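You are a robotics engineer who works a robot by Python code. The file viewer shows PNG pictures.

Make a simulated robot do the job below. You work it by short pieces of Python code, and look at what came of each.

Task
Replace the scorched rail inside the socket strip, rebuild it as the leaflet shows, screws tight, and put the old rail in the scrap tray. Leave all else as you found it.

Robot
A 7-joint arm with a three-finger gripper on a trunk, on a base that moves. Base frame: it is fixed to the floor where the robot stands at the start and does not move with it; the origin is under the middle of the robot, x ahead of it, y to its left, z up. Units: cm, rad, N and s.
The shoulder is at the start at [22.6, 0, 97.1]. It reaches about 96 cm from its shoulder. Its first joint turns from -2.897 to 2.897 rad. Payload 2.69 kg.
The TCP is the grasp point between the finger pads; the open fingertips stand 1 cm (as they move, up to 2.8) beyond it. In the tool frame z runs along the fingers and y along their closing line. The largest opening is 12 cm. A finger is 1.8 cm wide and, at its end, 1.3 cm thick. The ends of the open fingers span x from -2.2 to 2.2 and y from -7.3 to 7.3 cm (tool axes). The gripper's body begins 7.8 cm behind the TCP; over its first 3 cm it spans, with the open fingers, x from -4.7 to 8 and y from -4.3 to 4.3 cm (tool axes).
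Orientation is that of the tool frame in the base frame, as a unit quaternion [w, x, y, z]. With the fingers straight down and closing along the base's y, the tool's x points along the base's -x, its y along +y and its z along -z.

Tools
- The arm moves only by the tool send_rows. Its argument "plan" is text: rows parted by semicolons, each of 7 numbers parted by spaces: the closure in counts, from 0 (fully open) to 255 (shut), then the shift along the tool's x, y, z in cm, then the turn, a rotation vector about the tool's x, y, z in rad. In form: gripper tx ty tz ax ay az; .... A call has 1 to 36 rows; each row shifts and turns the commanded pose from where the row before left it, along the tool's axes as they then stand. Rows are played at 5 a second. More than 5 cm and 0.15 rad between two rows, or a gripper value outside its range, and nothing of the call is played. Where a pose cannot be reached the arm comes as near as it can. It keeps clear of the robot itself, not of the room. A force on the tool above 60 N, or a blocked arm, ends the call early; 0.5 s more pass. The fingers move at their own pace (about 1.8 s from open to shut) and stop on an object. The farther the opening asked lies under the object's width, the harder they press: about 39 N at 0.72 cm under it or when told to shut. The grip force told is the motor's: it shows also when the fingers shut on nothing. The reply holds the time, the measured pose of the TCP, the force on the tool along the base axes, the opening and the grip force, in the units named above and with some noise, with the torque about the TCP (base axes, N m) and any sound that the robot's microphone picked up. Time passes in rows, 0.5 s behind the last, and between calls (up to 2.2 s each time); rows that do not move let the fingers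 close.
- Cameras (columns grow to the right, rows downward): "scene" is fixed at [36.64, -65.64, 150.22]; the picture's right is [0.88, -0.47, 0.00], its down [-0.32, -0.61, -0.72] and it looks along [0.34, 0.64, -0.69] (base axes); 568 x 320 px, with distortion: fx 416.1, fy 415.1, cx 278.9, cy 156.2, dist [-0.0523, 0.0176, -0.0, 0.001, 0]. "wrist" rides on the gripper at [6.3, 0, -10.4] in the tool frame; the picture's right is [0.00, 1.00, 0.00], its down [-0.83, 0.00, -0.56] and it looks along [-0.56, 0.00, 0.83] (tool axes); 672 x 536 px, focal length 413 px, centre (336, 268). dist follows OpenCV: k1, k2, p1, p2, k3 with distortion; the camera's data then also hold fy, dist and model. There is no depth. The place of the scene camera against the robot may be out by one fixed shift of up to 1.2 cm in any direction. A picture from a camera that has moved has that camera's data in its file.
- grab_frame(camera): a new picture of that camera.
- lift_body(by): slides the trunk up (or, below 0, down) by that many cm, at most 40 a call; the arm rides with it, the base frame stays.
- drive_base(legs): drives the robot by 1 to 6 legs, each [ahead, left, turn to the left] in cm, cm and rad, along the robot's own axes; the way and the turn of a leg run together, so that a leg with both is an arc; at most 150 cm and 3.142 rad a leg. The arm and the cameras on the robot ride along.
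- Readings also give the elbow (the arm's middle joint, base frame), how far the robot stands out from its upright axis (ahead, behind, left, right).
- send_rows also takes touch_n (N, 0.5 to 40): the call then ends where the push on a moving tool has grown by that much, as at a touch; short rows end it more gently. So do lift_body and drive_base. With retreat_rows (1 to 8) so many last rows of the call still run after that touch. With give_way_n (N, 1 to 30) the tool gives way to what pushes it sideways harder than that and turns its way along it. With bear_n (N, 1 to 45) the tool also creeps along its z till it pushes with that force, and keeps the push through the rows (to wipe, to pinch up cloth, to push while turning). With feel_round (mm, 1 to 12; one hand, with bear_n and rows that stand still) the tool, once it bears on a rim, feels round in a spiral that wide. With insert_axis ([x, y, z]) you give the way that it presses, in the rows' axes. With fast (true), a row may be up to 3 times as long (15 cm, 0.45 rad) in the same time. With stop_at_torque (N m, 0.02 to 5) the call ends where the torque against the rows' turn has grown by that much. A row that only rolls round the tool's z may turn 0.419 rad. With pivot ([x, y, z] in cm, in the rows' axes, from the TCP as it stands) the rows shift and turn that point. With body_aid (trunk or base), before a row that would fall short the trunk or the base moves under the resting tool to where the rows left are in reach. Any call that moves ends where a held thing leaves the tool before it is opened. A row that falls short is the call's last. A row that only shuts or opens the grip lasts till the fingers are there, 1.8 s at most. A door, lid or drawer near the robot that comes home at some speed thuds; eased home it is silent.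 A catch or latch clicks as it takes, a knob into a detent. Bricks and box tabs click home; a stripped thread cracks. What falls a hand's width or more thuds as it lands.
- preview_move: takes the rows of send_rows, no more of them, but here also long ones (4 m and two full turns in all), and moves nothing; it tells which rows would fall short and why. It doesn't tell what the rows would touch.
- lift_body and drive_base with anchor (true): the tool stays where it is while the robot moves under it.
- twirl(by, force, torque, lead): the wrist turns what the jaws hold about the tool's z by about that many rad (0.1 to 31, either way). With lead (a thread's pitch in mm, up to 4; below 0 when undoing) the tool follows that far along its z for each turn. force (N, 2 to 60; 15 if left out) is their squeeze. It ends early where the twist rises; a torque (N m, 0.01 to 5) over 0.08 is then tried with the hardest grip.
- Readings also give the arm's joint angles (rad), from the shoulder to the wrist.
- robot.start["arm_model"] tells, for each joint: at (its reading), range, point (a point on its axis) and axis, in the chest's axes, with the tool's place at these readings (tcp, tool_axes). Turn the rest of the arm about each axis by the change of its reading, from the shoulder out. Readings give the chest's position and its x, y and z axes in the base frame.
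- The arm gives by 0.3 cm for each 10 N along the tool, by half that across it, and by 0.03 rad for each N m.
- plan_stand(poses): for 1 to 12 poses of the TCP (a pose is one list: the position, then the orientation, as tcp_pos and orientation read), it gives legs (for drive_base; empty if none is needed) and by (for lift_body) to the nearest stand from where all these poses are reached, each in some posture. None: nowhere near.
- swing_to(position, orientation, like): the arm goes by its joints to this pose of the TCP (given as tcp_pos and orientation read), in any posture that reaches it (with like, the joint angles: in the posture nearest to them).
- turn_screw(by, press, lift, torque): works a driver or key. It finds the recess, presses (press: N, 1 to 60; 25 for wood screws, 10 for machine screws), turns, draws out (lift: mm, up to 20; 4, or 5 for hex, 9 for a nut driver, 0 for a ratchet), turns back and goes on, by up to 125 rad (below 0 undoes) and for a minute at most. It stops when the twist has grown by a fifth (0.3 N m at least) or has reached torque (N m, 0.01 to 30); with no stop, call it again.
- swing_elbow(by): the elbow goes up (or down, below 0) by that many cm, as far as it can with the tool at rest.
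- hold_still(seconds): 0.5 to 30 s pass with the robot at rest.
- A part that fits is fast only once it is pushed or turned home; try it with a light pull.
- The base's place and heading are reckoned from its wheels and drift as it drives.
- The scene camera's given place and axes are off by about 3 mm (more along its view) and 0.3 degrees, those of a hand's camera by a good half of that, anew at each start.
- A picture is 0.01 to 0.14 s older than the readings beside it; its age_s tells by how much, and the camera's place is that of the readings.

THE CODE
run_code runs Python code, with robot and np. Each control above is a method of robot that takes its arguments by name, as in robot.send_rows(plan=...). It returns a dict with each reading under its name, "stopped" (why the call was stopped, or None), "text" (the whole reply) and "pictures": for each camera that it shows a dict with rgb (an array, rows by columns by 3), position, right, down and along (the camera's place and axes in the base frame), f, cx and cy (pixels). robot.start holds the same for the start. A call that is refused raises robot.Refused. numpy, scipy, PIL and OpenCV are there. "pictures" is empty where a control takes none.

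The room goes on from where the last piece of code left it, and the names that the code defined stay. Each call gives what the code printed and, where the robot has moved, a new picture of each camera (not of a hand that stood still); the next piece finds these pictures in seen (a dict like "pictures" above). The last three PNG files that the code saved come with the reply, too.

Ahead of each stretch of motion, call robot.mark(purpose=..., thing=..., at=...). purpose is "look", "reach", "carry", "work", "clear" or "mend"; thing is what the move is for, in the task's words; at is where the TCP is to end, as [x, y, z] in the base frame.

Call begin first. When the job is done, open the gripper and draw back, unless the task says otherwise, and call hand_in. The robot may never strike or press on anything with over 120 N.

Request:
begin()

```text
The code runs in /workdir/runs/start0.
time_s: 0.0
tcp_pos: [48.78, 17.58, 92.99]
orientation: [0.0, 0.0, 1.0, -0.001]
wrist_force: [-0.3, 0.5, 0.1]
torque: [0.0, 0.0, 0.01]
gripper_width: 11.99
grip_force: 0.0
joint angles: [-1.777, 1.791, 1.061, 2.26, 1.065, 1.801, 2.541]
elbow: [18.67, 34.61, 106.62]
trunk travel left (down, up): [-54.8, 6.5]
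robot x, y, heading: [-0.04, -0.32, -0.001]
stands out: [53.9, 30.6, 42.2, 30.6]
chest position: [12.65, -0.07, 97.14]
chest axes: [[1.0, 0.0, 0.0], [0.0, 1.0, 0.0], [0.0, 0.0, 1.0]]
at 0 s; pictures: scene, wrist
```

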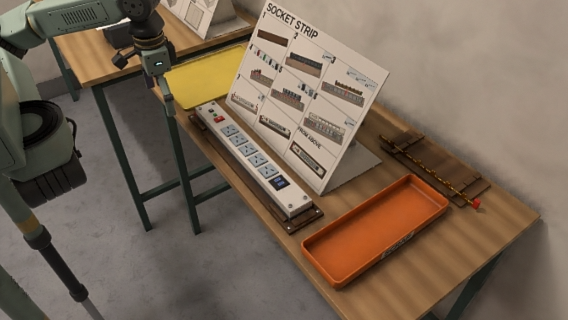

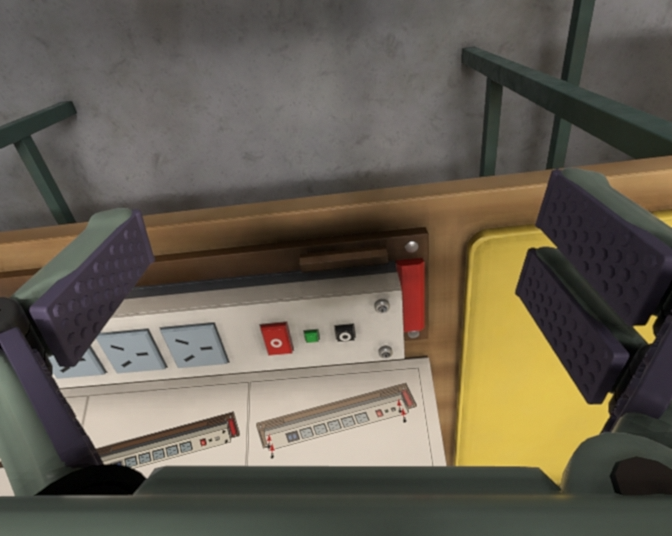

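```python
from PIL import Image
import cv2, json
print(robot.start.keys())
for k,v in robot.start.items():
    if k!='pictures': print(k, v)
for c,p in robot.start['pictures'].items():
    print(c,{k:v for k,v in p.items() if k!='rgb'})
def save(img,name,s=1,box=None):
    im=Image.fromarray(np.asarray(img).astype(np.uint8))
    if box: im=im.crop(box)
    if s!=1: im=im.resize((int(im.width*s),int(im.height*s)),Image.BICUBIC)
    im.save(name)
sc=robot.start['pictures']['scene']
save(sc['rgb'],'a.png',3)
save(sc['rgb'],'b.png',6,(215,0,400,200))
save(robot.start['pictures']['wrist']['rgb'],'c.png',2)
```

```text
dict_keys(['stopped', 'text', 'time_s', 'tcp_pos', 'orientation', 'wrist_force', 'torque', 'gripper_width', 'grip_force', 'joint angles', 'elbow', 'trunk travel left (down, up)', 'robot x, y, heading', 'stands out', 'chest position', 'chest axes', 'pictures', 'arm_model'])
stopped None
text time_s: 0.0
tcp_pos: [48.78, 17.58, 92.99]
orientation: [0.0, 0.0, 1.0, -0.001]
wrist_force: [-0.3, 0.5, 0.1]
torque: [0.0, 0.0, 0.01]
gripper_width: 11.99
grip_force: 0.0
joint angles: [-1.777, 1.791, 1.061, 2.26, 1.065, 1.801, 2.541]
elbow: [18.67, 34.61, 106.62]
trunk travel left (down, up): [-54.8, 6.5]
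robot x, y, heading: [-0.04, -0.32, -0.001]
stands out: [53.9, 30.6, 42.2, 30.6]
chest position: [12.65, -0.07, 97.14]
chest axes: [[1.0, 0.0, 0.0], [0.0, 1.0, 0.0], [0.0, 0.0, 1.0]]
time_s 0.0
tcp_pos [48.78, 17.58, 92.99]
orientation [0.0, 0.0, 1.0, -0.001]
wrist_force [-0.3, 0.5, 0.1]
torque [0.0, 0.0, 0.01]
gripper_width 11.99
grip_force 0.0
joint angles [-1.777, 1.791, 1.061, 2.26, 1.065, 1.801, 2.541]
elbow [18.67, 34.61, 106.62]
trunk travel left (down, up) [-54.8, 6.5]
robot x, y, heading [-0.04, -0.32, -0.001]
stands out [53.9, 30.6, 42.2, 30.6]
chest position [12.65, -0.07, 97.14]
chest axes [[1.0, 0.0, 0.0], [0.0, 1.0, 0.0], [0.0, 0.0, 1.0]]
arm_model {'at': [-1.77709, 1.79088, 1.06081, 2.26072, 1.06535, 1.80153, 2.54068], 'range': [[-2.86234, 2.86234], [-1.15192, 2.16421], [-2.56563, 2.56563], [0.03491, 2.56563], [-2.86234, 2.86234], [-2.00713, 2.00713], [-3.00197, 3.00197]], 'point': [[10.0, 0.0, 10.0], [10.0, 0.0, 0.0], [7.84, 10.32, 2.36], [5.9, 34.65, 9.54], [16.57, 31.07, 13.84], [36.22, 17.59, 19.43], [36.22, 17.6, 12.43]], 'axis': [[0.0, 0.0, -1.0], [0.9788, 0.2048, 0.0], [-0.1999, 0.9552, 0.2183], [0.4388, 0.2865, -0.8517], [0.8029, -0.5506, 0.2284], [0.5655, 0.8247, 0.0002], [-0.0001, 0.0004, -1.0]], 'slides': [False, False, False, False, False, False, False], 'tcp': [36.22, 17.6, -4.11], 'tool_axes': [[-1.0, 0.0001, 0.0001], [0.0001, 1.0, 0.0004], [-0.0001, 0.0004, -1.0]]}
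scene {'position': array([ 36.64, -65.64, 150.22]), 'right': array([ 0.8833, -0.4688,  0.    ]), 'down': array([-0.3243, -0.611 , -0.7222]), 'along': array([ 0.3386,  0.6379, -0.6917]), 'f': 416.1, 'cx': 278.9, 'cy': 156.2, 'fy': 415.1, 'dist': array([-0.0523,  0.0176, -0.    ,  0.001 ,  0.    ]), 'model': 'radial', 'age_s': 0.028}
wrist {'position': array([ 42.71,  17.47, 103.42]), 'right': array([-4.4e-03,  1.0e+00,  6.0e-04]), 'down': array([0.8309, 0.0033, 0.5565]), 'along': array([ 0.5565,  0.0029, -0.8308]), 'f': 412.9, 'cx': 336.0, 'cy': 268.0, 'age_s': 0.039}
at 0 s; pictures: a.png, b.png, c.png
```

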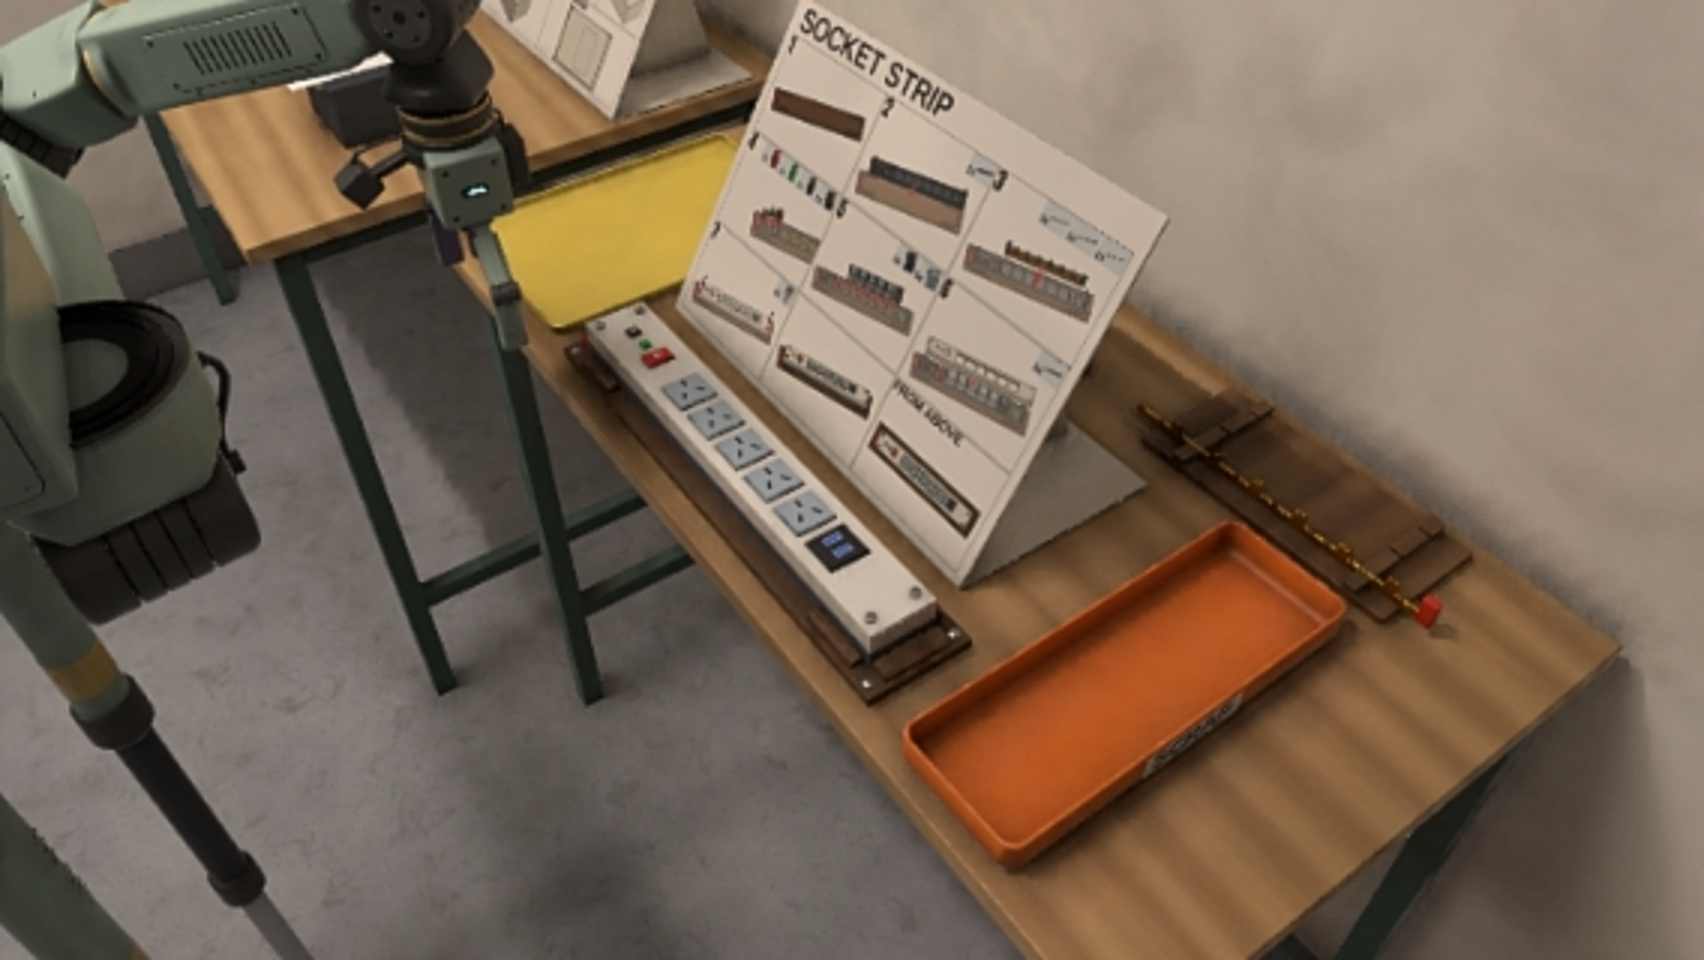

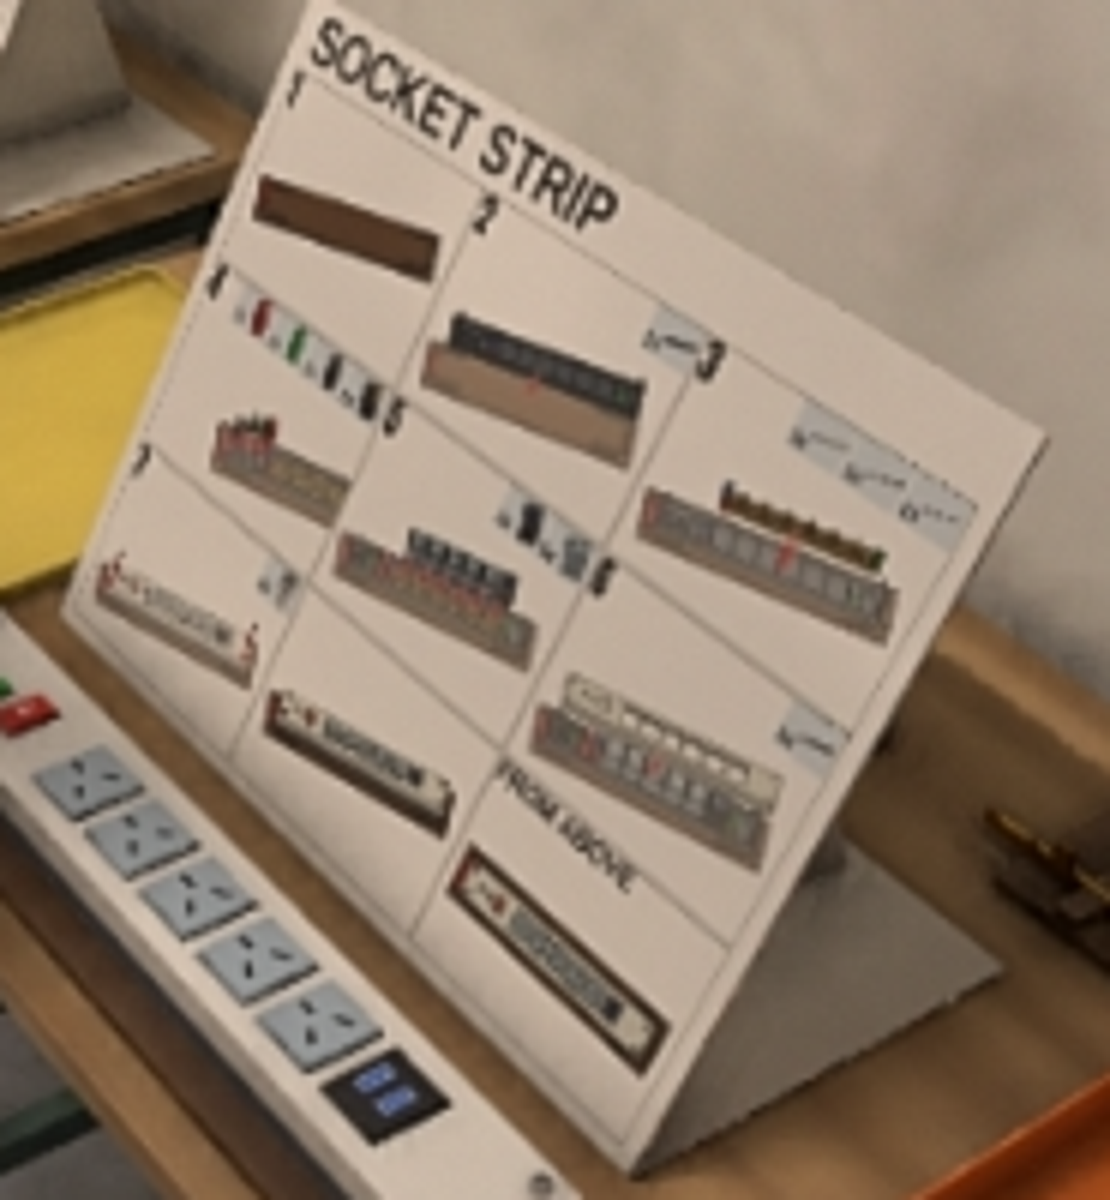

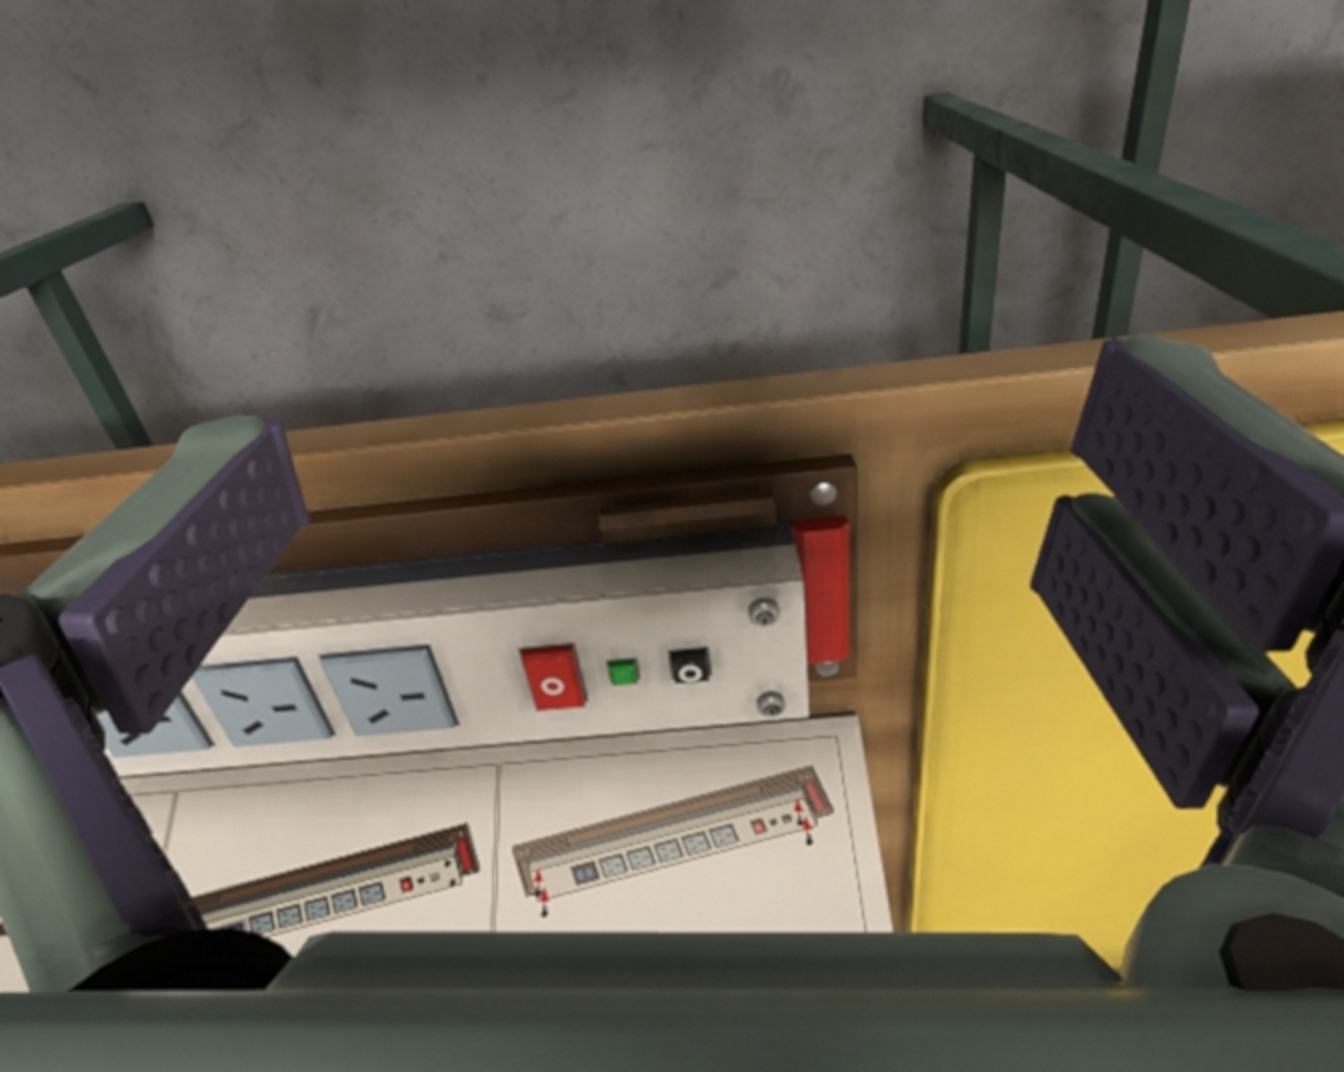

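```python
from scipy.spatial.transform import Rotation as Rot
def ray(p,u,v):
    f=p['f']; fy=p.get('fy',f)
    if 'dist' in p and p['dist'] is not None:
        K=np.array([[f,0,p['cx']],[0,fy,p['cy']],[0,0,1.]])
        x,y=cv2.undistortPoints(np.array([[[u,v]]],float),K,np.array(p['dist'],float))[0,0]
    else:
        x=(u-p['cx'])/f; y=(v-p['cy'])/fy
    d=x*np.array(p['right'])+y*np.array(p['down'])+np.array(p['along'])
    return np.array(p['position'],float),d/np.linalg.norm(d)
def onz(p,u,v,z):
    o,d=ray(p,u,v); return o+d*(z-o[2])/d[2]
def proj(p,X):
    X=np.asarray(X,float)-p['position']
    x=X@p['right']/(X@p['along']); y=X@p['down']/(X@p['along'])
    if 'dist' in p and p['dist'] is not None:
        k1,k2,p1,p2,k3=p['dist']; r2=x*x+y*y; s=1+k1*r2+k2*r2*r2+k3*r2**3
        x,y=x*s+2*p1*x*y+p2*(r2+2*x*x), y*s+p1*(r2+2*y*y)+2*p2*x*y
    return np.array([p['cx']+p['f']*x,p['cy']+p.get('fy',p['f'])*y]).T
def tri(obs):
    A=np.zeros((3,3));b=np.zeros(3);R=[]
    for p,u,v in obs:
        o,d=ray(p,u,v);M=np.eye(3)-np.outer(d,d);A+=M;b+=M@o;R.append((o,M))
    X=np.linalg.solve(A,b)
    return X,[round(float(np.linalg.norm(M@(X-o))),2) for o,M in R]
np.set_printoptions(precision=2,suppress=True,linewidth=150)
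def avg(cam,n=8):
    L=[robot.grab_frame(camera=cam)['pictures'][cam] for i in range(n)]
    p=dict(L[-1]); p['rgb']=np.mean([l['rgb'].astype(float) for l in L],0)
    for k in ['position','right','down','along']: p[k]=np.mean([l[k] for l in L],0)
    return p
S0=avg('scene',10); W0=avg('wrist',6)
for a,b in [((600,326),(764,611)),((639,311),(770,703)),((577,352),(823,493)),((644,343),(623,671)),((632,330),(690,673))]:
    print(tri([(S0,a[0]/3-.33,a[1]/3-.33),(W0,b[0]/2-.25,b[1]/2-.25)]))
save(S0['rgb'],'a.png',8,(340,90,520,230))
save(S0['rgb'],'b.png',8,(80,0,260,120))
save(S0['rgb'],'c.png',8,(180,90,340,245))
```

```text
(array([58.72, 20.43, 84.27]), [0.43, 0.43])
(array([62.58, 20.9 , 84.22]), [0.41, 0.41])
(array([56.75, 22.51, 80.7 ]), [0.45, 0.45])
(array([61.12, 16.14, 84.41]), [0.48, 0.48])
(array([60.92, 18.23, 84.56]), [0.38, 0.38])
at 0 s; pictures: a.png, b.png, c.png
```

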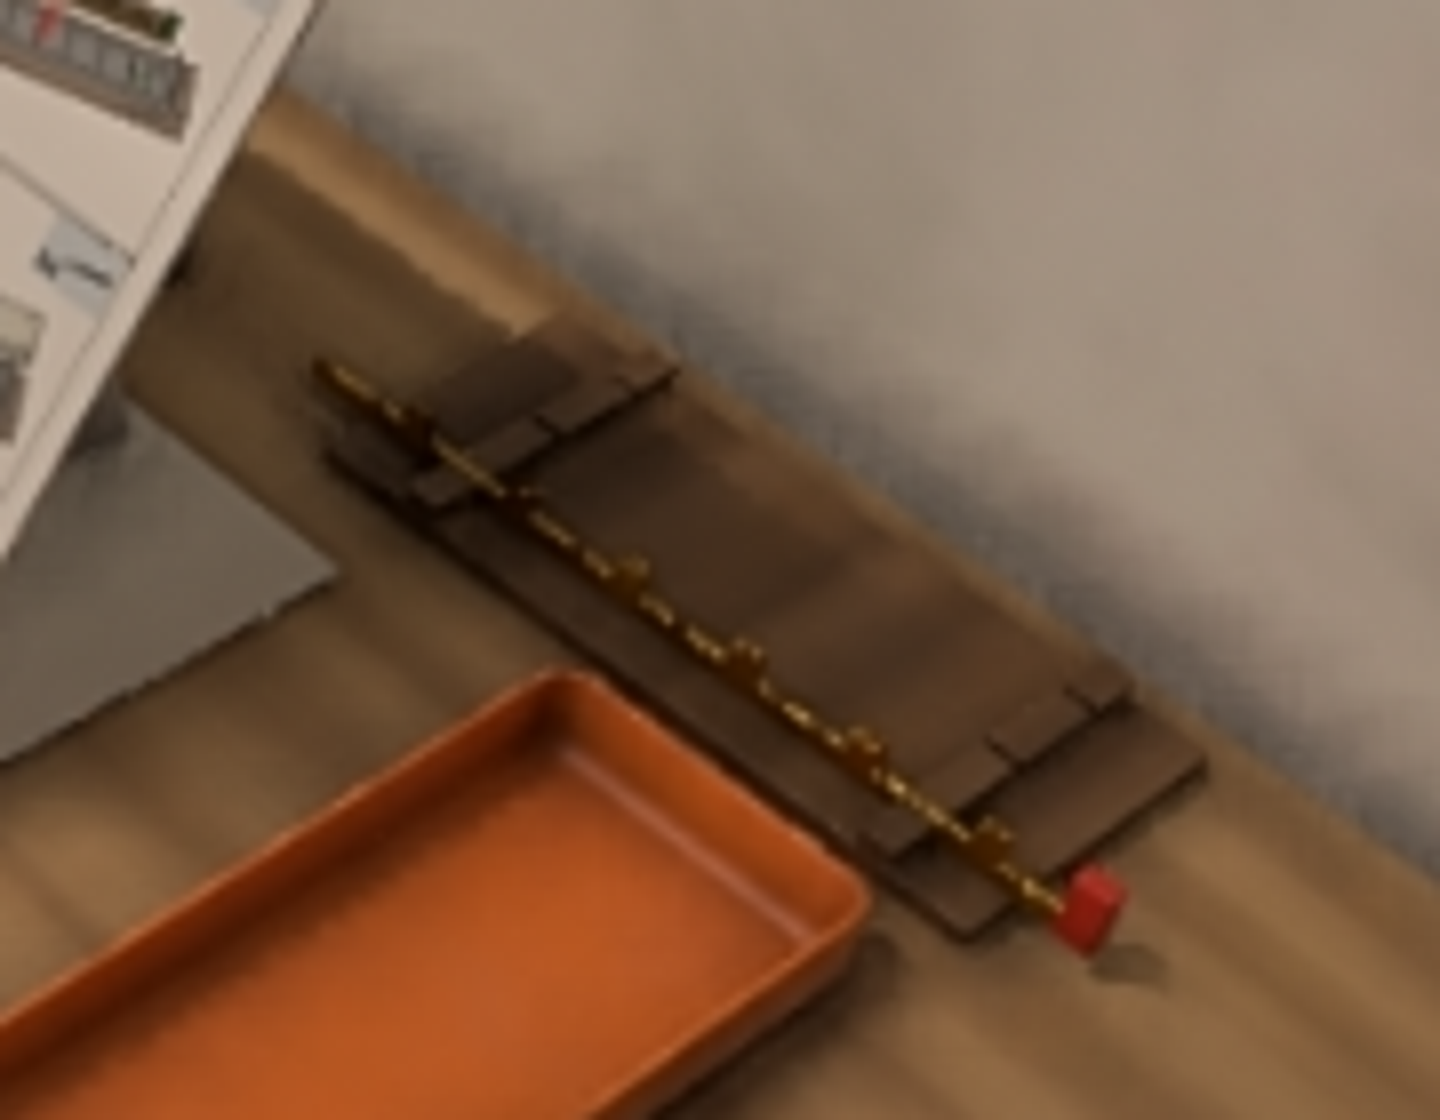

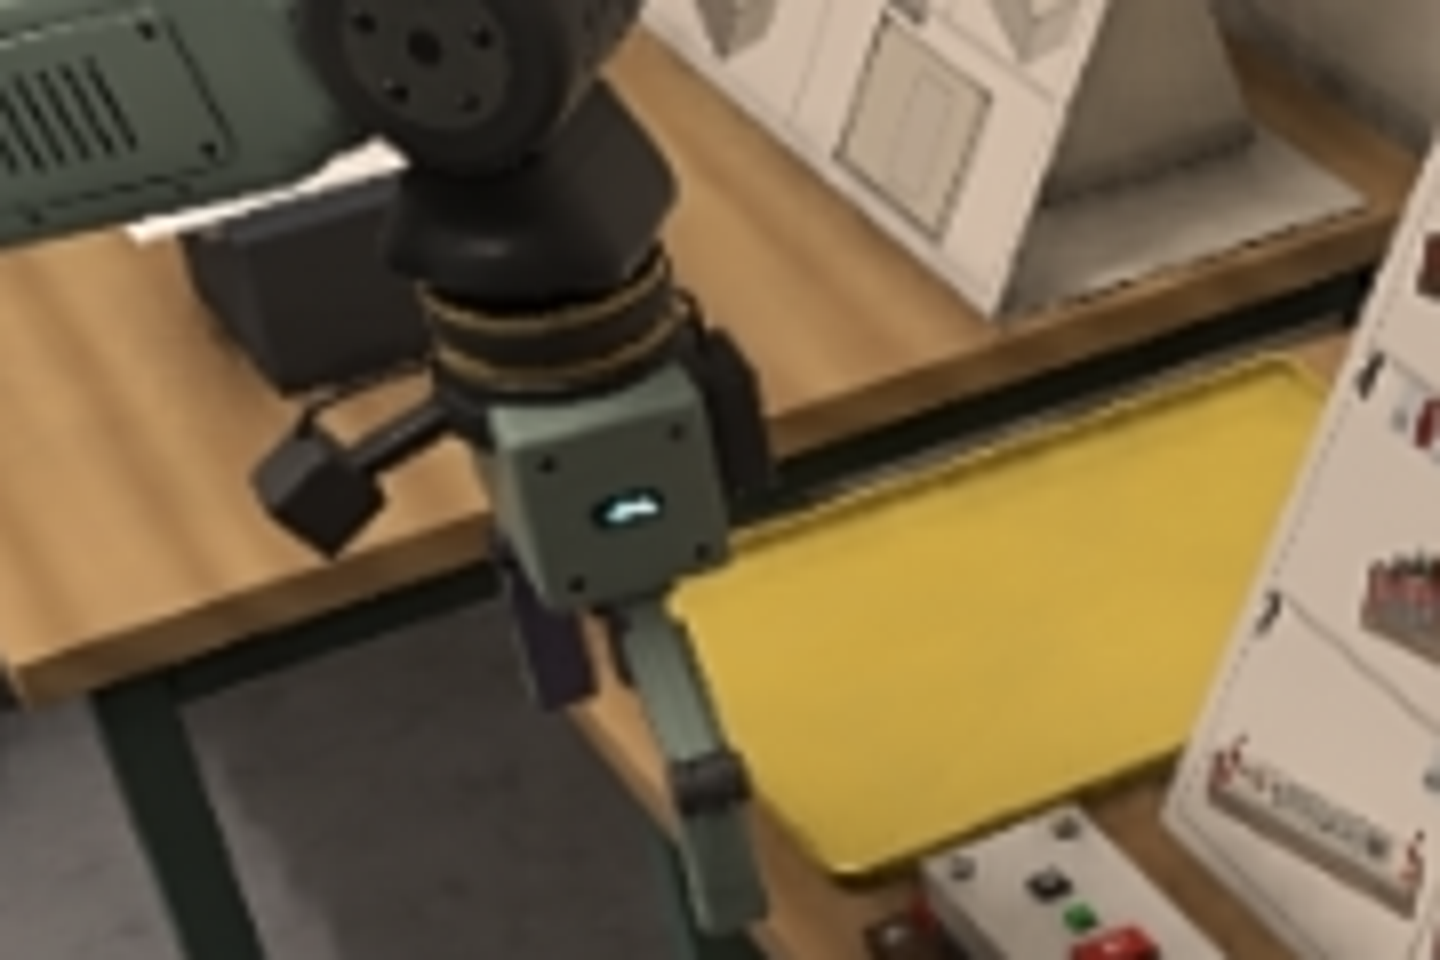

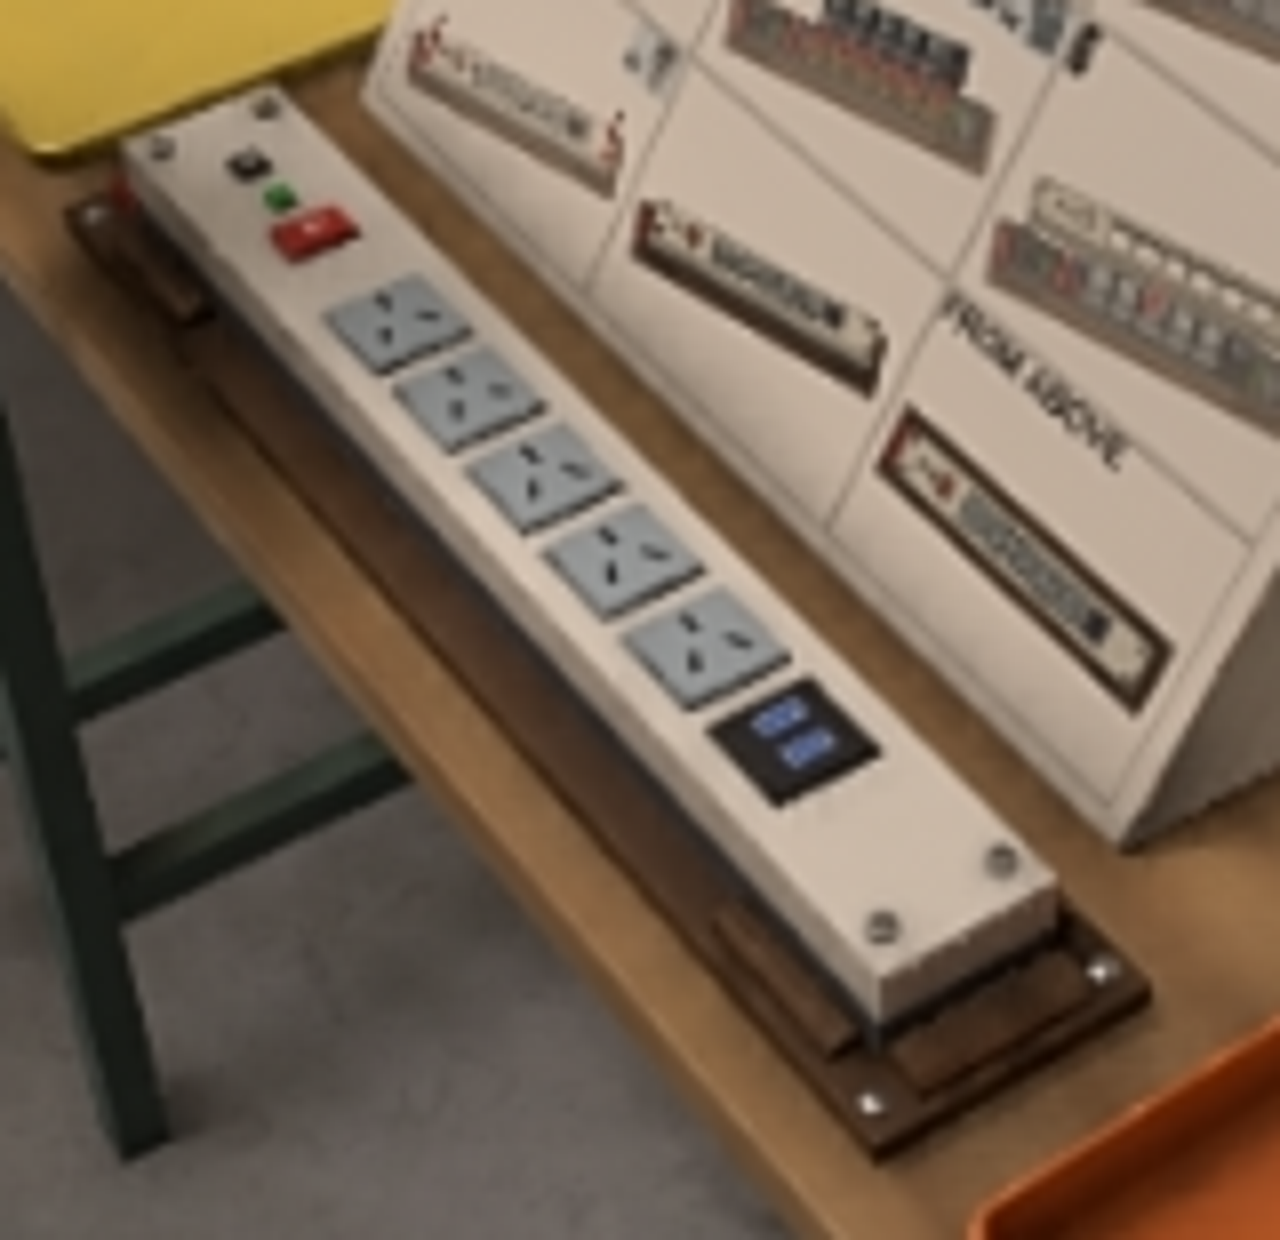

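```python
def s3(u,v,z): return onz(S0,u/3-.33,v/3-.33,z)
zt=80
for n,u,v,z in [('leaf BL',678,303,zt),('leaf BR',960,586,zt),('leaf foot back',1145,485,zt),('table far right corner',1620,648,zt),('table back',1130,305,zt),('table front',1040,955,zt),('table front',465,265,zt),
 ('tray',905,735,zt+3),('tray',1008,858,zt+3),('tray',1345,605,zt+3),('tray',1235,522,zt+3),
 ('yellow',555,330,zt+1),('yellow',490,226,zt+1),('yellow',725,133,zt+1),
 ('rack',1143,438,zt+.5),('rack',1382,620,zt+.5),('rack',1472,553,zt+.5),('rack',1230,388,zt+.5),
 ('rail',1140,405,zt+2),('rail red',1430,605,zt+3),('screw',871,617,84.2),('screw',915,592,84.2),('screw',600,326,84.2),('screw',639,311,84.2),('jig',868,703,zt),('jig',971,640,zt),('jig',565,350,zt+.5),('dark',1088,370,zt)]:
    print(n,s3(u,v,z))
# leaflet top corners: rays
for u,v in [(1168,217),(805,0)]:
    for z in [100,105,110,115]: print(u,v,s3(u,v,z))
```

```text
leaf BL [68.37 26.42 80.  ]
leaf BR [ 73.16 -16.18  80.  ]
leaf foot back [ 92.02 -14.06  80.  ]
table far right corner [111.93 -43.63  80.  ]
table back [106.05   6.1   80.  ]
table front [ 62.21 -42.53  80.  ]
table front [52.18 42.32 80.  ]
tray [ 61.83 -27.34  83.  ]
tray [ 62.85 -37.68  83.  ]
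tray [ 94.61 -32.6   83.  ]
tray [ 93.16 -22.62  83.  ]
yellow [56.4  26.58 81.  ]
yellow [56.13 46.43 81.  ]
yellow [85.03 52.55 81.  ]
rack [94.98 -9.88 80.5 ]
rack [ 98.12 -33.7   80.5 ]
rack [109.18 -32.17  80.5 ]
rack [105.77  -8.26  80.5 ]
rail [96.07 -7.67 82.  ]
rail red [ 99.96 -35.47  83.  ]
screw [ 64.14 -18.67  84.2 ]
screw [ 67.92 -18.14  84.2 ]
screw [59.15 21.   84.2 ]
screw [62.96 21.44 84.2 ]
jig [ 62.03 -22.2   80.  ]
jig [ 71.15 -20.87  80.  ]
jig [56.39 23.97 80.5 ]
dark [96.69  0.02 80.  ]
1168 217 [ 95.63  -6.81 100.  ]
1168 217 [ 89.76 -12.66 105.  ]
1168 217 [ 83.88 -18.52 110.  ]
1168 217 [ 78.01 -24.38 115.  ]
805 0 [ 89.38  40.54 100.  ]
805 0 [ 84.13  29.97 105.  ]
805 0 [ 78.88  19.39 110.  ]
805 0 [ 73.63   8.82 115.  ]
at 0 s; pictures: none, as the robot has not moved
```

```python
from scipy.spatial.transform import Slerp
def q2R(q): return Rot.from_quat([q[1],q[2],q[3],q[0]])
def R2q(R):
    x,y,z,w=R.as_quat(); return [float(w),float(x),float(y),float(z)]
R0=Rot.from_matrix(np.array([[-1,0,0],[0,1,0],[0,0,-1.]]).T)
def down(yaw_deg,pitch=0,roll=0):
    return Rot.from_euler('z',yaw_deg,degrees=True)*Rot.from_euler('y',pitch,degrees=True)*Rot.from_euler('x',roll,degrees=True)*R0
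ST={'p':np.array(robot.start['tcp_pos'],float),'R':q2R(robot.start['orientation']),'g':0,'last':robot.start}
def upd(r,show=True):
    ST['last']=r; ST['p']=np.array(r['tcp_pos'],float); ST['R']=q2R(r['orientation'])
    if show:
        e=(ST['R']*R0.inv()).as_euler('ZYX',degrees=True)
        print('t',r['time_s'],'p',ST['p'],'ypr',e,'F',r['wrist_force'],'T',r['torque'],'w',r['gripper_width'],'gf',r['grip_force'],'stop',r['stopped'])
        known=('time_s','tcp_pos','orientation','wrist_force','torque:','gripper_width','grip_force','joint angles','elbow','trunk travel','robot x, y','stands out','chest ')
        for l in r['text'].split('\n'):
            if l.strip() and not l.startswith(known): print('   |',l)
    return r
def poses2rows(P,p0=None,Rr=None):
    p=ST['p'] if p0 is None else p0; R=ST['R'] if Rr is None else Rr
    rows=[]
    for (pp,RR,g) in P:
        t=R.inv().apply(pp-p); a=(R.inv()*RR).as_rotvec()
        rows.append('%d %.3f %.3f %.3f %.5f %.5f %.5f'%(round(g),*t,*a)); p=pp;R=RR
    return rows
def path(wps,v=4.0,w=0.12,blend=3.0,p0=None,Rr=None,g0=None,ease=True):
    # wps: list of (pos,R or None,g or None); rounded corners, eased ends
    p=ST['p'] if p0 is None else np.array(p0,float); R=ST['R'] if Rr is None else Rr; g=ST['g'] if g0 is None else g0
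    Ps=[p];Rs=[R];Gs=[g]
    for wp in wps:
        wp=list(wp)+[None]*(3-len(wp))
        Ps.append(np.array(wp[0],float)); Rs.append(wp[1] if wp[1] is not None else Rs[-1]); Gs.append(wp[2] if wp[2] is not None else Gs[-1])
    L=[max(np.linalg.norm(Ps[i+1]-Ps[i])/v,(Rs[i].inv()*Rs[i+1]).magnitude()/w,1e-3) for i in range(len(Ps)-1)]
    T=np.r_[0,np.cumsum(L)]; Ps=np.array(Ps)
    sl=Slerp(T,Rot.concatenate(Rs))
    def lin(t): return np.array([np.interp(t,T,Ps[:,k]) for k in range(3)])
    def pos(t):
        for i in range(1,len(T)-1):
            b=min(blend/v,L[i-1]/2,L[i]/2)
            if b>0 and abs(t-T[i])<b:
                s=(t-T[i]+b)/(2*b); return (1-s)**2*lin(T[i]-b)+2*s*(1-s)*Ps[i]+s*s*lin(T[i]+b)
        return lin(t)
    tot=T[-1]
    if ease and tot>1.5:
        n=int(np.ceil(tot+1.3)); wts=np.ones(n); wts[0]=0.5; wts[-1]=0.35
        if n>3: wts[-2]=0.8
    else:
        n=max(1,int(np.ceil(tot-1e-6))); wts=np.ones(n)
    ts=np.cumsum(wts)/wts.sum()*tot; ts[-1]=tot
    return [(pos(t),sl(min(t,tot)),float(np.interp(t,T,Gs))) for t in ts]
def play(P,show=True,**kw):
    rows=poses2rows(P); r=None
    for i in range(0,len(rows),36):
        r=robot.send_rows(plan='; '.join(rows[i:i+36]),**kw); 
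        if r['stopped']: break
    ST['g']=round(P[-1][2]); ST['cmd']=(P[-1][0],P[-1][1])
    return upd(r,show)
def go(wps,v=4.0,w=0.12,blend=3.0,show=True,**kw): return play(path(wps,v,w,blend),show,**kw)
def prev(wps,**kw):
    rows=poses2rows(path(wps,**kw)); print(len(rows),'rows'); r=robot.preview_move(plan='; '.join(rows[:36])); print(r['text'] if isinstance(r,dict) else r)
prev([([60,3,118],down(7))])
prev([([60,3,118],down(7)),([80,6,120],down(7))])
print(robot.plan_stand(poses=[[95,8,100]+R2q(down(7)),[95,8,118]+R2q(down(7)),[59,21,100]+R2q(down(7)),[62,0,83]+R2q(down(7)),[98,-22,82]+R2q(down(7))]))
```

```text
10 rows
would fall short: row 7, 8, 9, 10 (row 7: the arm would meet the robot's body; short by 3.6 cm and 0.017 rad; the last pose is in reach with the trunk moved by 5.0 cm; with body_aid the robot looks for a place from which the rows are in reach)
15 rows
would fall short: row 6, 7, 8, 9 (row 6: the arm would meet the robot's body; short by 1.2 cm and 0.0 rad; no clear posture reaches the last pose from here; it does with the tool turned by [0.419, -0.314, 0.0] rad about the base axes; with body_aid the robot looks for a place from which the rows are in reach)
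{'stopped': None, 'text': 'legs: None\nby: None', 'legs': None, 'by': None, 'pictures': {}}
at 0 s; pictures: scene, wrist
```

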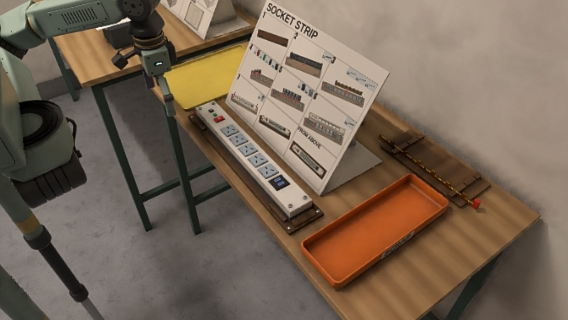

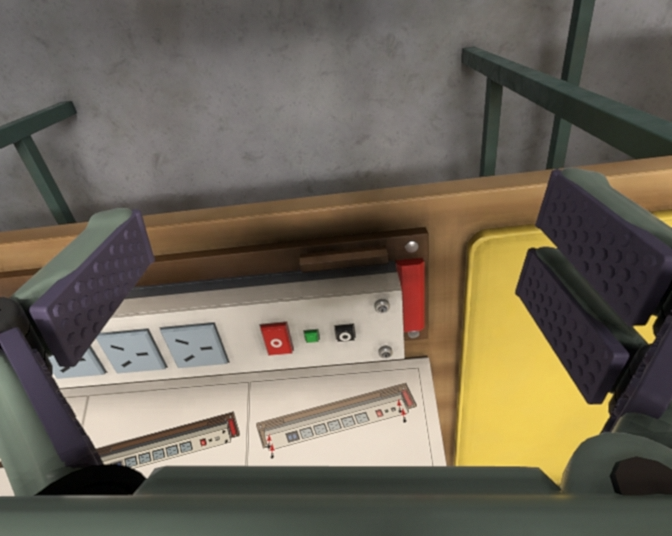

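```python
AM=robot.start['arm_model']
q0=np.array(AM['at']); QR=np.array(AM['range']); JP=np.array(AM['point']); JA=np.array(AM['axis']); JA/=np.linalg.norm(JA,axis=1)[:,None]
TA=np.array(AM['tool_axes']).T
def fk(q,chest):
    R=np.eye(3);t=np.zeros(3);pts=[]
    for i in range(7):
        pts.append(R@JP[i]+t+chest)
        Ri=Rot.from_rotvec(JA[i]*(q[i]-q0[i])).as_matrix()
        t=R@(JP[i]-Ri@JP[i])+t; R=R@Ri
    return R@np.array(AM['tcp'])+t+chest, Rot.from_matrix(R@TA), np.array(pts)
from scipy.optimize import least_squares
def ik(p,R,chest,qi,reg=0.05):
    def f(q):
        pp,RR,_=fk(q,chest); return np.r_[pp-p,30*(RR*R.inv()).as_rotvec(),reg*(q-qi)]
    s=least_squares(f,np.clip(qi,QR[:,0]+1e-3,QR[:,1]-1e-3),bounds=(QR[:,0],QR[:,1])); return s.x,np.linalg.norm(s.fun[:6])
ch=np.array([12.65,-.07,103.6])
for p in [[60,3,112],[60,3,118],[70,3,118],[75,3,116],[80,6,114],[80,6,110],[85,6,105],[90,6,100],[75,30,105],[80,32,100]]:
    q,e=ik(np.array(p,float),down(7),ch,q0); print(p,round(e,2),q,fk(q,ch)[2][3])
for p in [[60,3,112],[60,3,118],[75,3,116],[95,8,100],[95,8,110],[95,8,118]]:
    print(p,robot.plan_stand(poses=[p+R2q(down(7))])['text'].replace('\n',' '))
```

```text
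[60, 3, 112] 0.0 [-1.26  2.16  1.08  1.84  0.85  1.8   2.2 ] [ 34.54  26.48 125.1 ]
[60, 3, 118] 0.0 [-1.17  2.16  0.99  1.68  0.85  1.97  2.18] [ 36.56  25.28 125.33]
[70, 3, 118] 0.0 [-0.9   2.16  1.2   1.34  1.02  2.    2.34] [ 43.3   20.74 124.79]
[75, 3, 116] 0.0 [-0.77  2.12  1.29  1.19  1.12  2.    2.42] [ 46.64  18.5  123.3 ]
[80, 6, 114] 0.0 [-0.67  2.06  1.35  0.97  1.25  2.01  2.58] [ 49.45  16.56 121.31]
[80, 6, 110] 0.0 [-0.72  2.01  1.36  1.11  1.25  1.94  2.53] [ 49.18  18.69 119.5 ]
[85, 6, 105] 0.0 [-0.6   1.92  1.42  0.94  1.36  1.89  2.62] [ 52.39  15.99 116.48]
[90, 6, 100] 0.0 [-0.43  1.85  1.49  0.65  1.47  1.84  2.77] [ 55.58  11.04 113.65]
[75, 30, 105] 0.0 [-1.1   1.91  1.37  1.08  1.35  1.9   2.96] [ 41.04  28.42 116.19]
[80, 32, 100] 1.43 [-0.98  1.77  1.31  0.95  1.57  1.88  3.  ] [ 44.95  27.26 111.61]
[60, 3, 112] legs: [] by: 0.0
[60, 3, 118] legs: None by: None
[75, 3, 116] legs: None by: None
[95, 8, 100] legs: [[22.5, 0.0, 0.0]] by: 0.0
[95, 8, 110] legs: [[30.0, 0.0, 0.0]] by: 0.0
[95, 8, 118] legs: None by: None
at 0 s; pictures: scene, wrist
```

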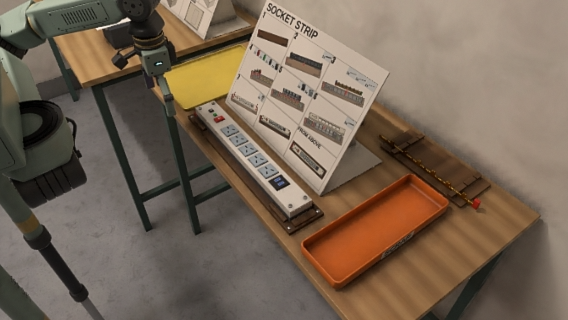

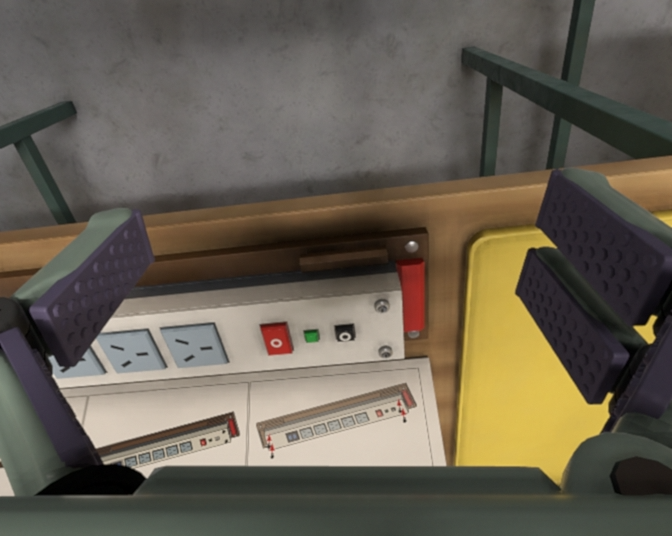

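```python
robot.mark(purpose='look',thing='leaflet',at=[60,3,113])
upd(robot.lift_body(by=6.3))
prev([([60,3,113],down(7,-15))])
```

```text
t 1.4 p [48.87 17.51 99.14] ypr [ 0.    0.   -0.11] F [0.3, 0.0, 0.3] T [0.01, 0.02, 0.0] w 11.99 gf 0.1 stop None
8 rows
every row is in reach
at 1 s; pictures: scene, wrist
```

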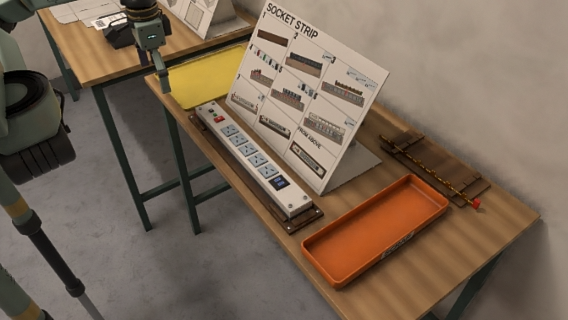

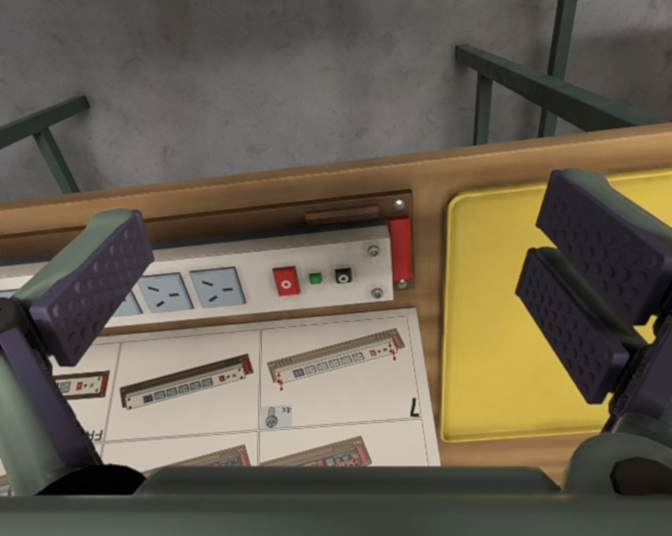

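```python
W1=avg('wrist',6)
go([([60,3,113],down(7,-15))])
W2=avg('wrist',8)
save(W2['rgb'][::-1,::-1],'a.png',2.5)
```

```text
t 3.4 p [ 59.88   3.11 113.16] ypr [  7.29 -14.96  -0.03] F [-0.3, 0.2, 0.6] T [0.01, 0.03, -0.04] w 11.99 gf 0.0 stop None
   | joints allow a turn about the tool's z of: [1.047, -0.175]
at 3 s; pictures: scene, wrist, a.png
```

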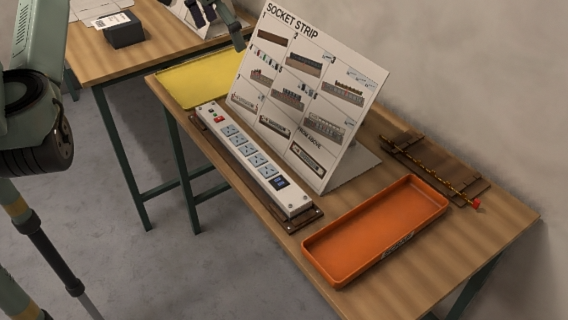

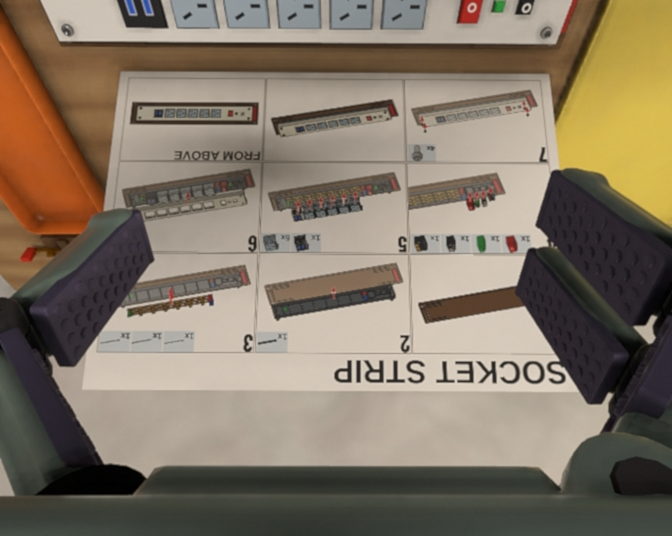

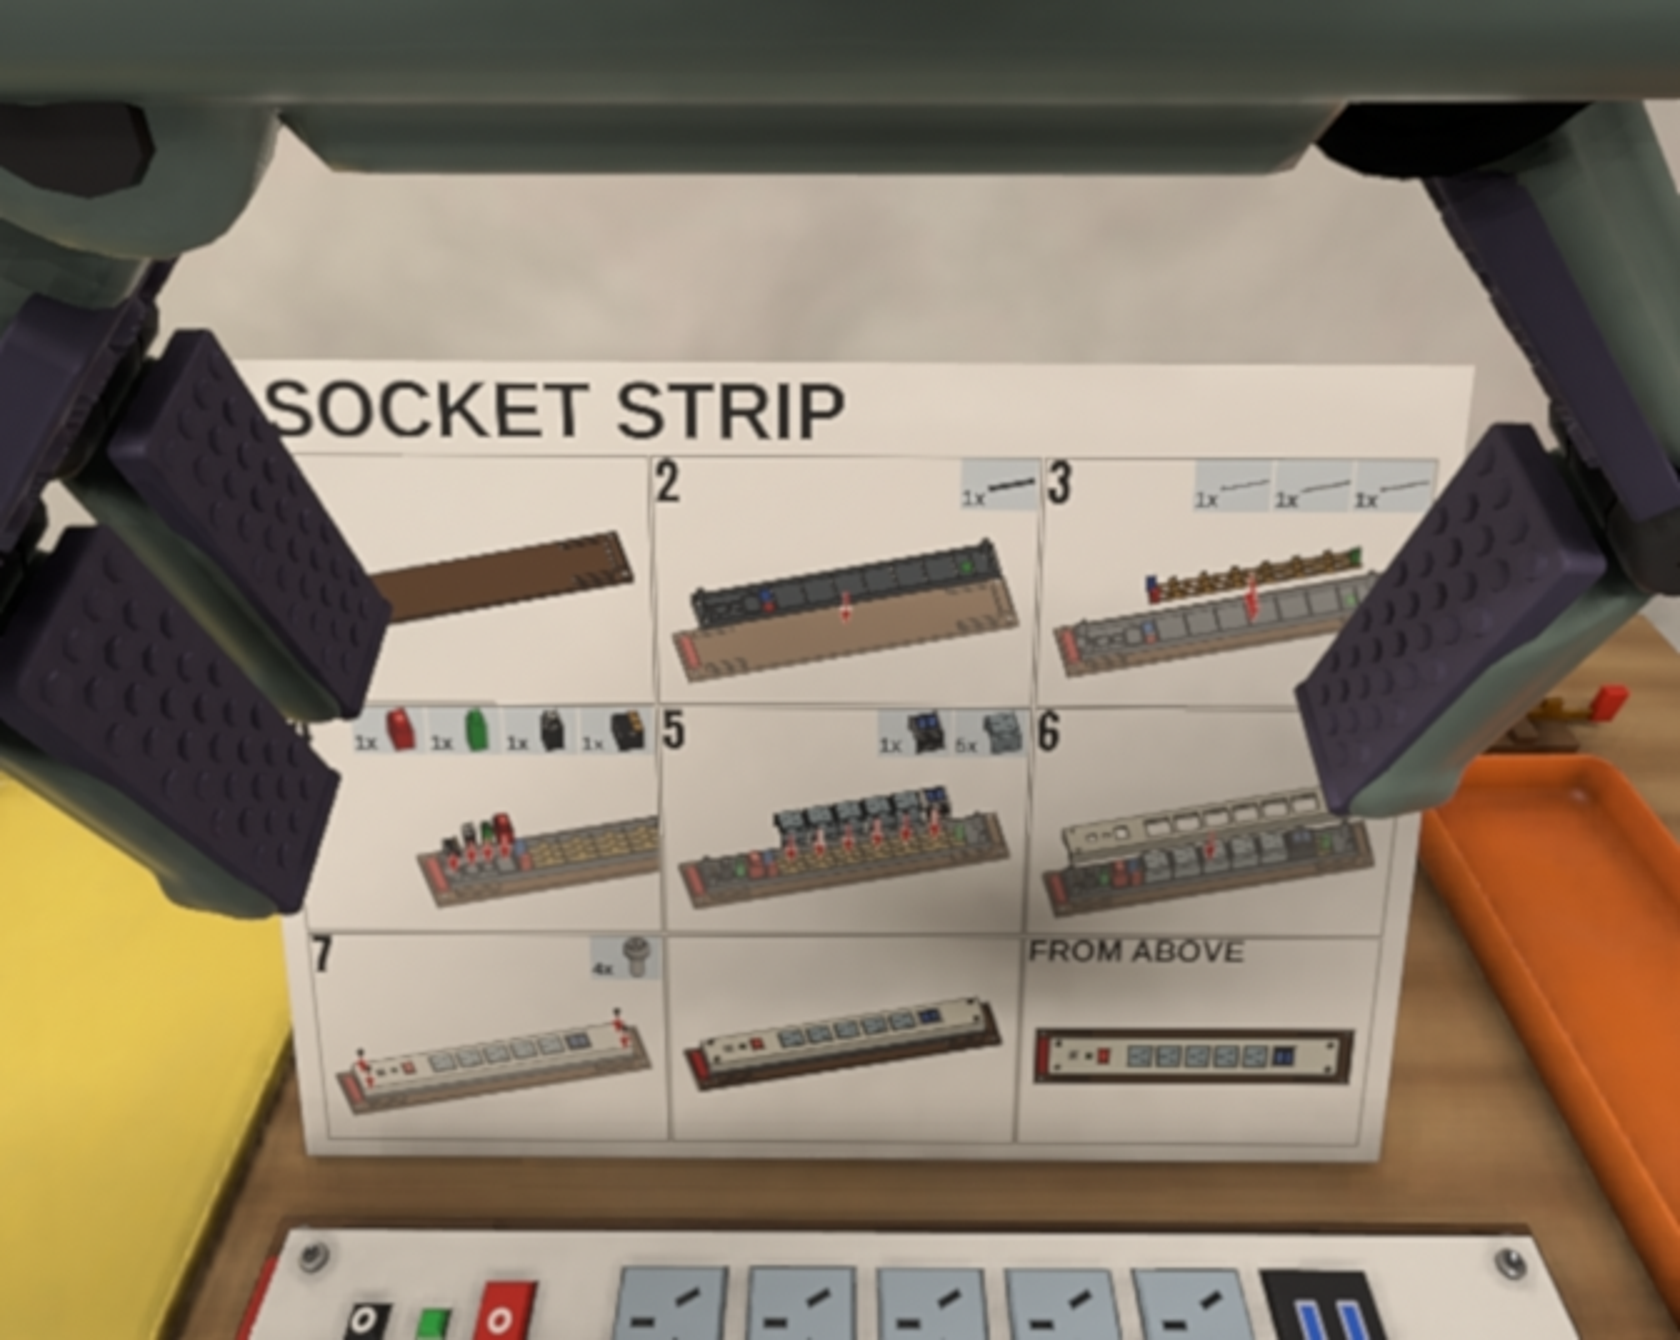

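```python
im=W2['rgb'][::-1,::-1]
save(im,'a.png',6,(260,180,560,290))
save(im,'b.png',6,(260,275,560,385))
def w2(u,v): return (W2,671-(u/2.5-.3),535-(v/2.5-.3))
def ss(u,v): return (S0,u/3-.33,v/3-.33)
print('TR',tri([w2(1474,367),ss(1168,217)]))
print('BR',tri([w2(1379,1161),ss(960,586)]))
print('BL',tri([w2(307,1154),ss(678,303),(W1,416,307)]))
print('scr far left',tri([w2(314,1256),(W0,770/2-.25,703/2-.25),(W1,377,293)]))
print('scr far right',tri([w2(1511,1263),ss(915,592)]))
print('red',tri([w2(1610,703),ss(1430,608)]))
print(ST['last']['text'])
```

```text
TR (array([ 87.07, -15.21, 106.6 ]), [0.55, 0.55])
BR (array([ 71.99, -16.97,  80.85]), [0.64, 0.64])
BL (array([66.97, 24.92, 80.47]), [0.63, 1.1, 0.48])
scr far left (array([61.87, 20.67, 84.3 ]), [0.1, 0.07, 0.06])
scr far right (array([ 67.11, -18.63,  84.69]), [0.53, 0.53])
red (array([ 99.26, -35.75,  82.43]), [0.75, 0.75])
time_s: 3.4
tcp_pos: [59.88, 3.11, 113.16]
orientation: [0.13, -0.063, 0.99, 0.008]
wrist_force: [-0.3, 0.2, 0.6]
torque: [0.01, 0.03, -0.04]
gripper_width: 11.99
grip_force: 0.0
joint angles: [-1.267, 2.021, 0.878, 1.986, 1.075, 1.812, 2.065]
elbow: [34.62, 28.96, 120.93]
joints allow a turn about the tool's z of: [1.047, -0.175]
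trunk travel left (down, up): [-61.1, 0.2]
robot x, y, heading: [-0.04, -0.32, -0.001]
stands out: [62.4, 30.6, 36.3, 30.6]
chest position: [12.57, -0.05, 103.54]
chest axes: [[1.0, 0.0, -0.0002], [0.0, 1.0, 0.0], [0.0002, 0.0, 1.0]]
at 3 s; pictures: a.png, b.png
```

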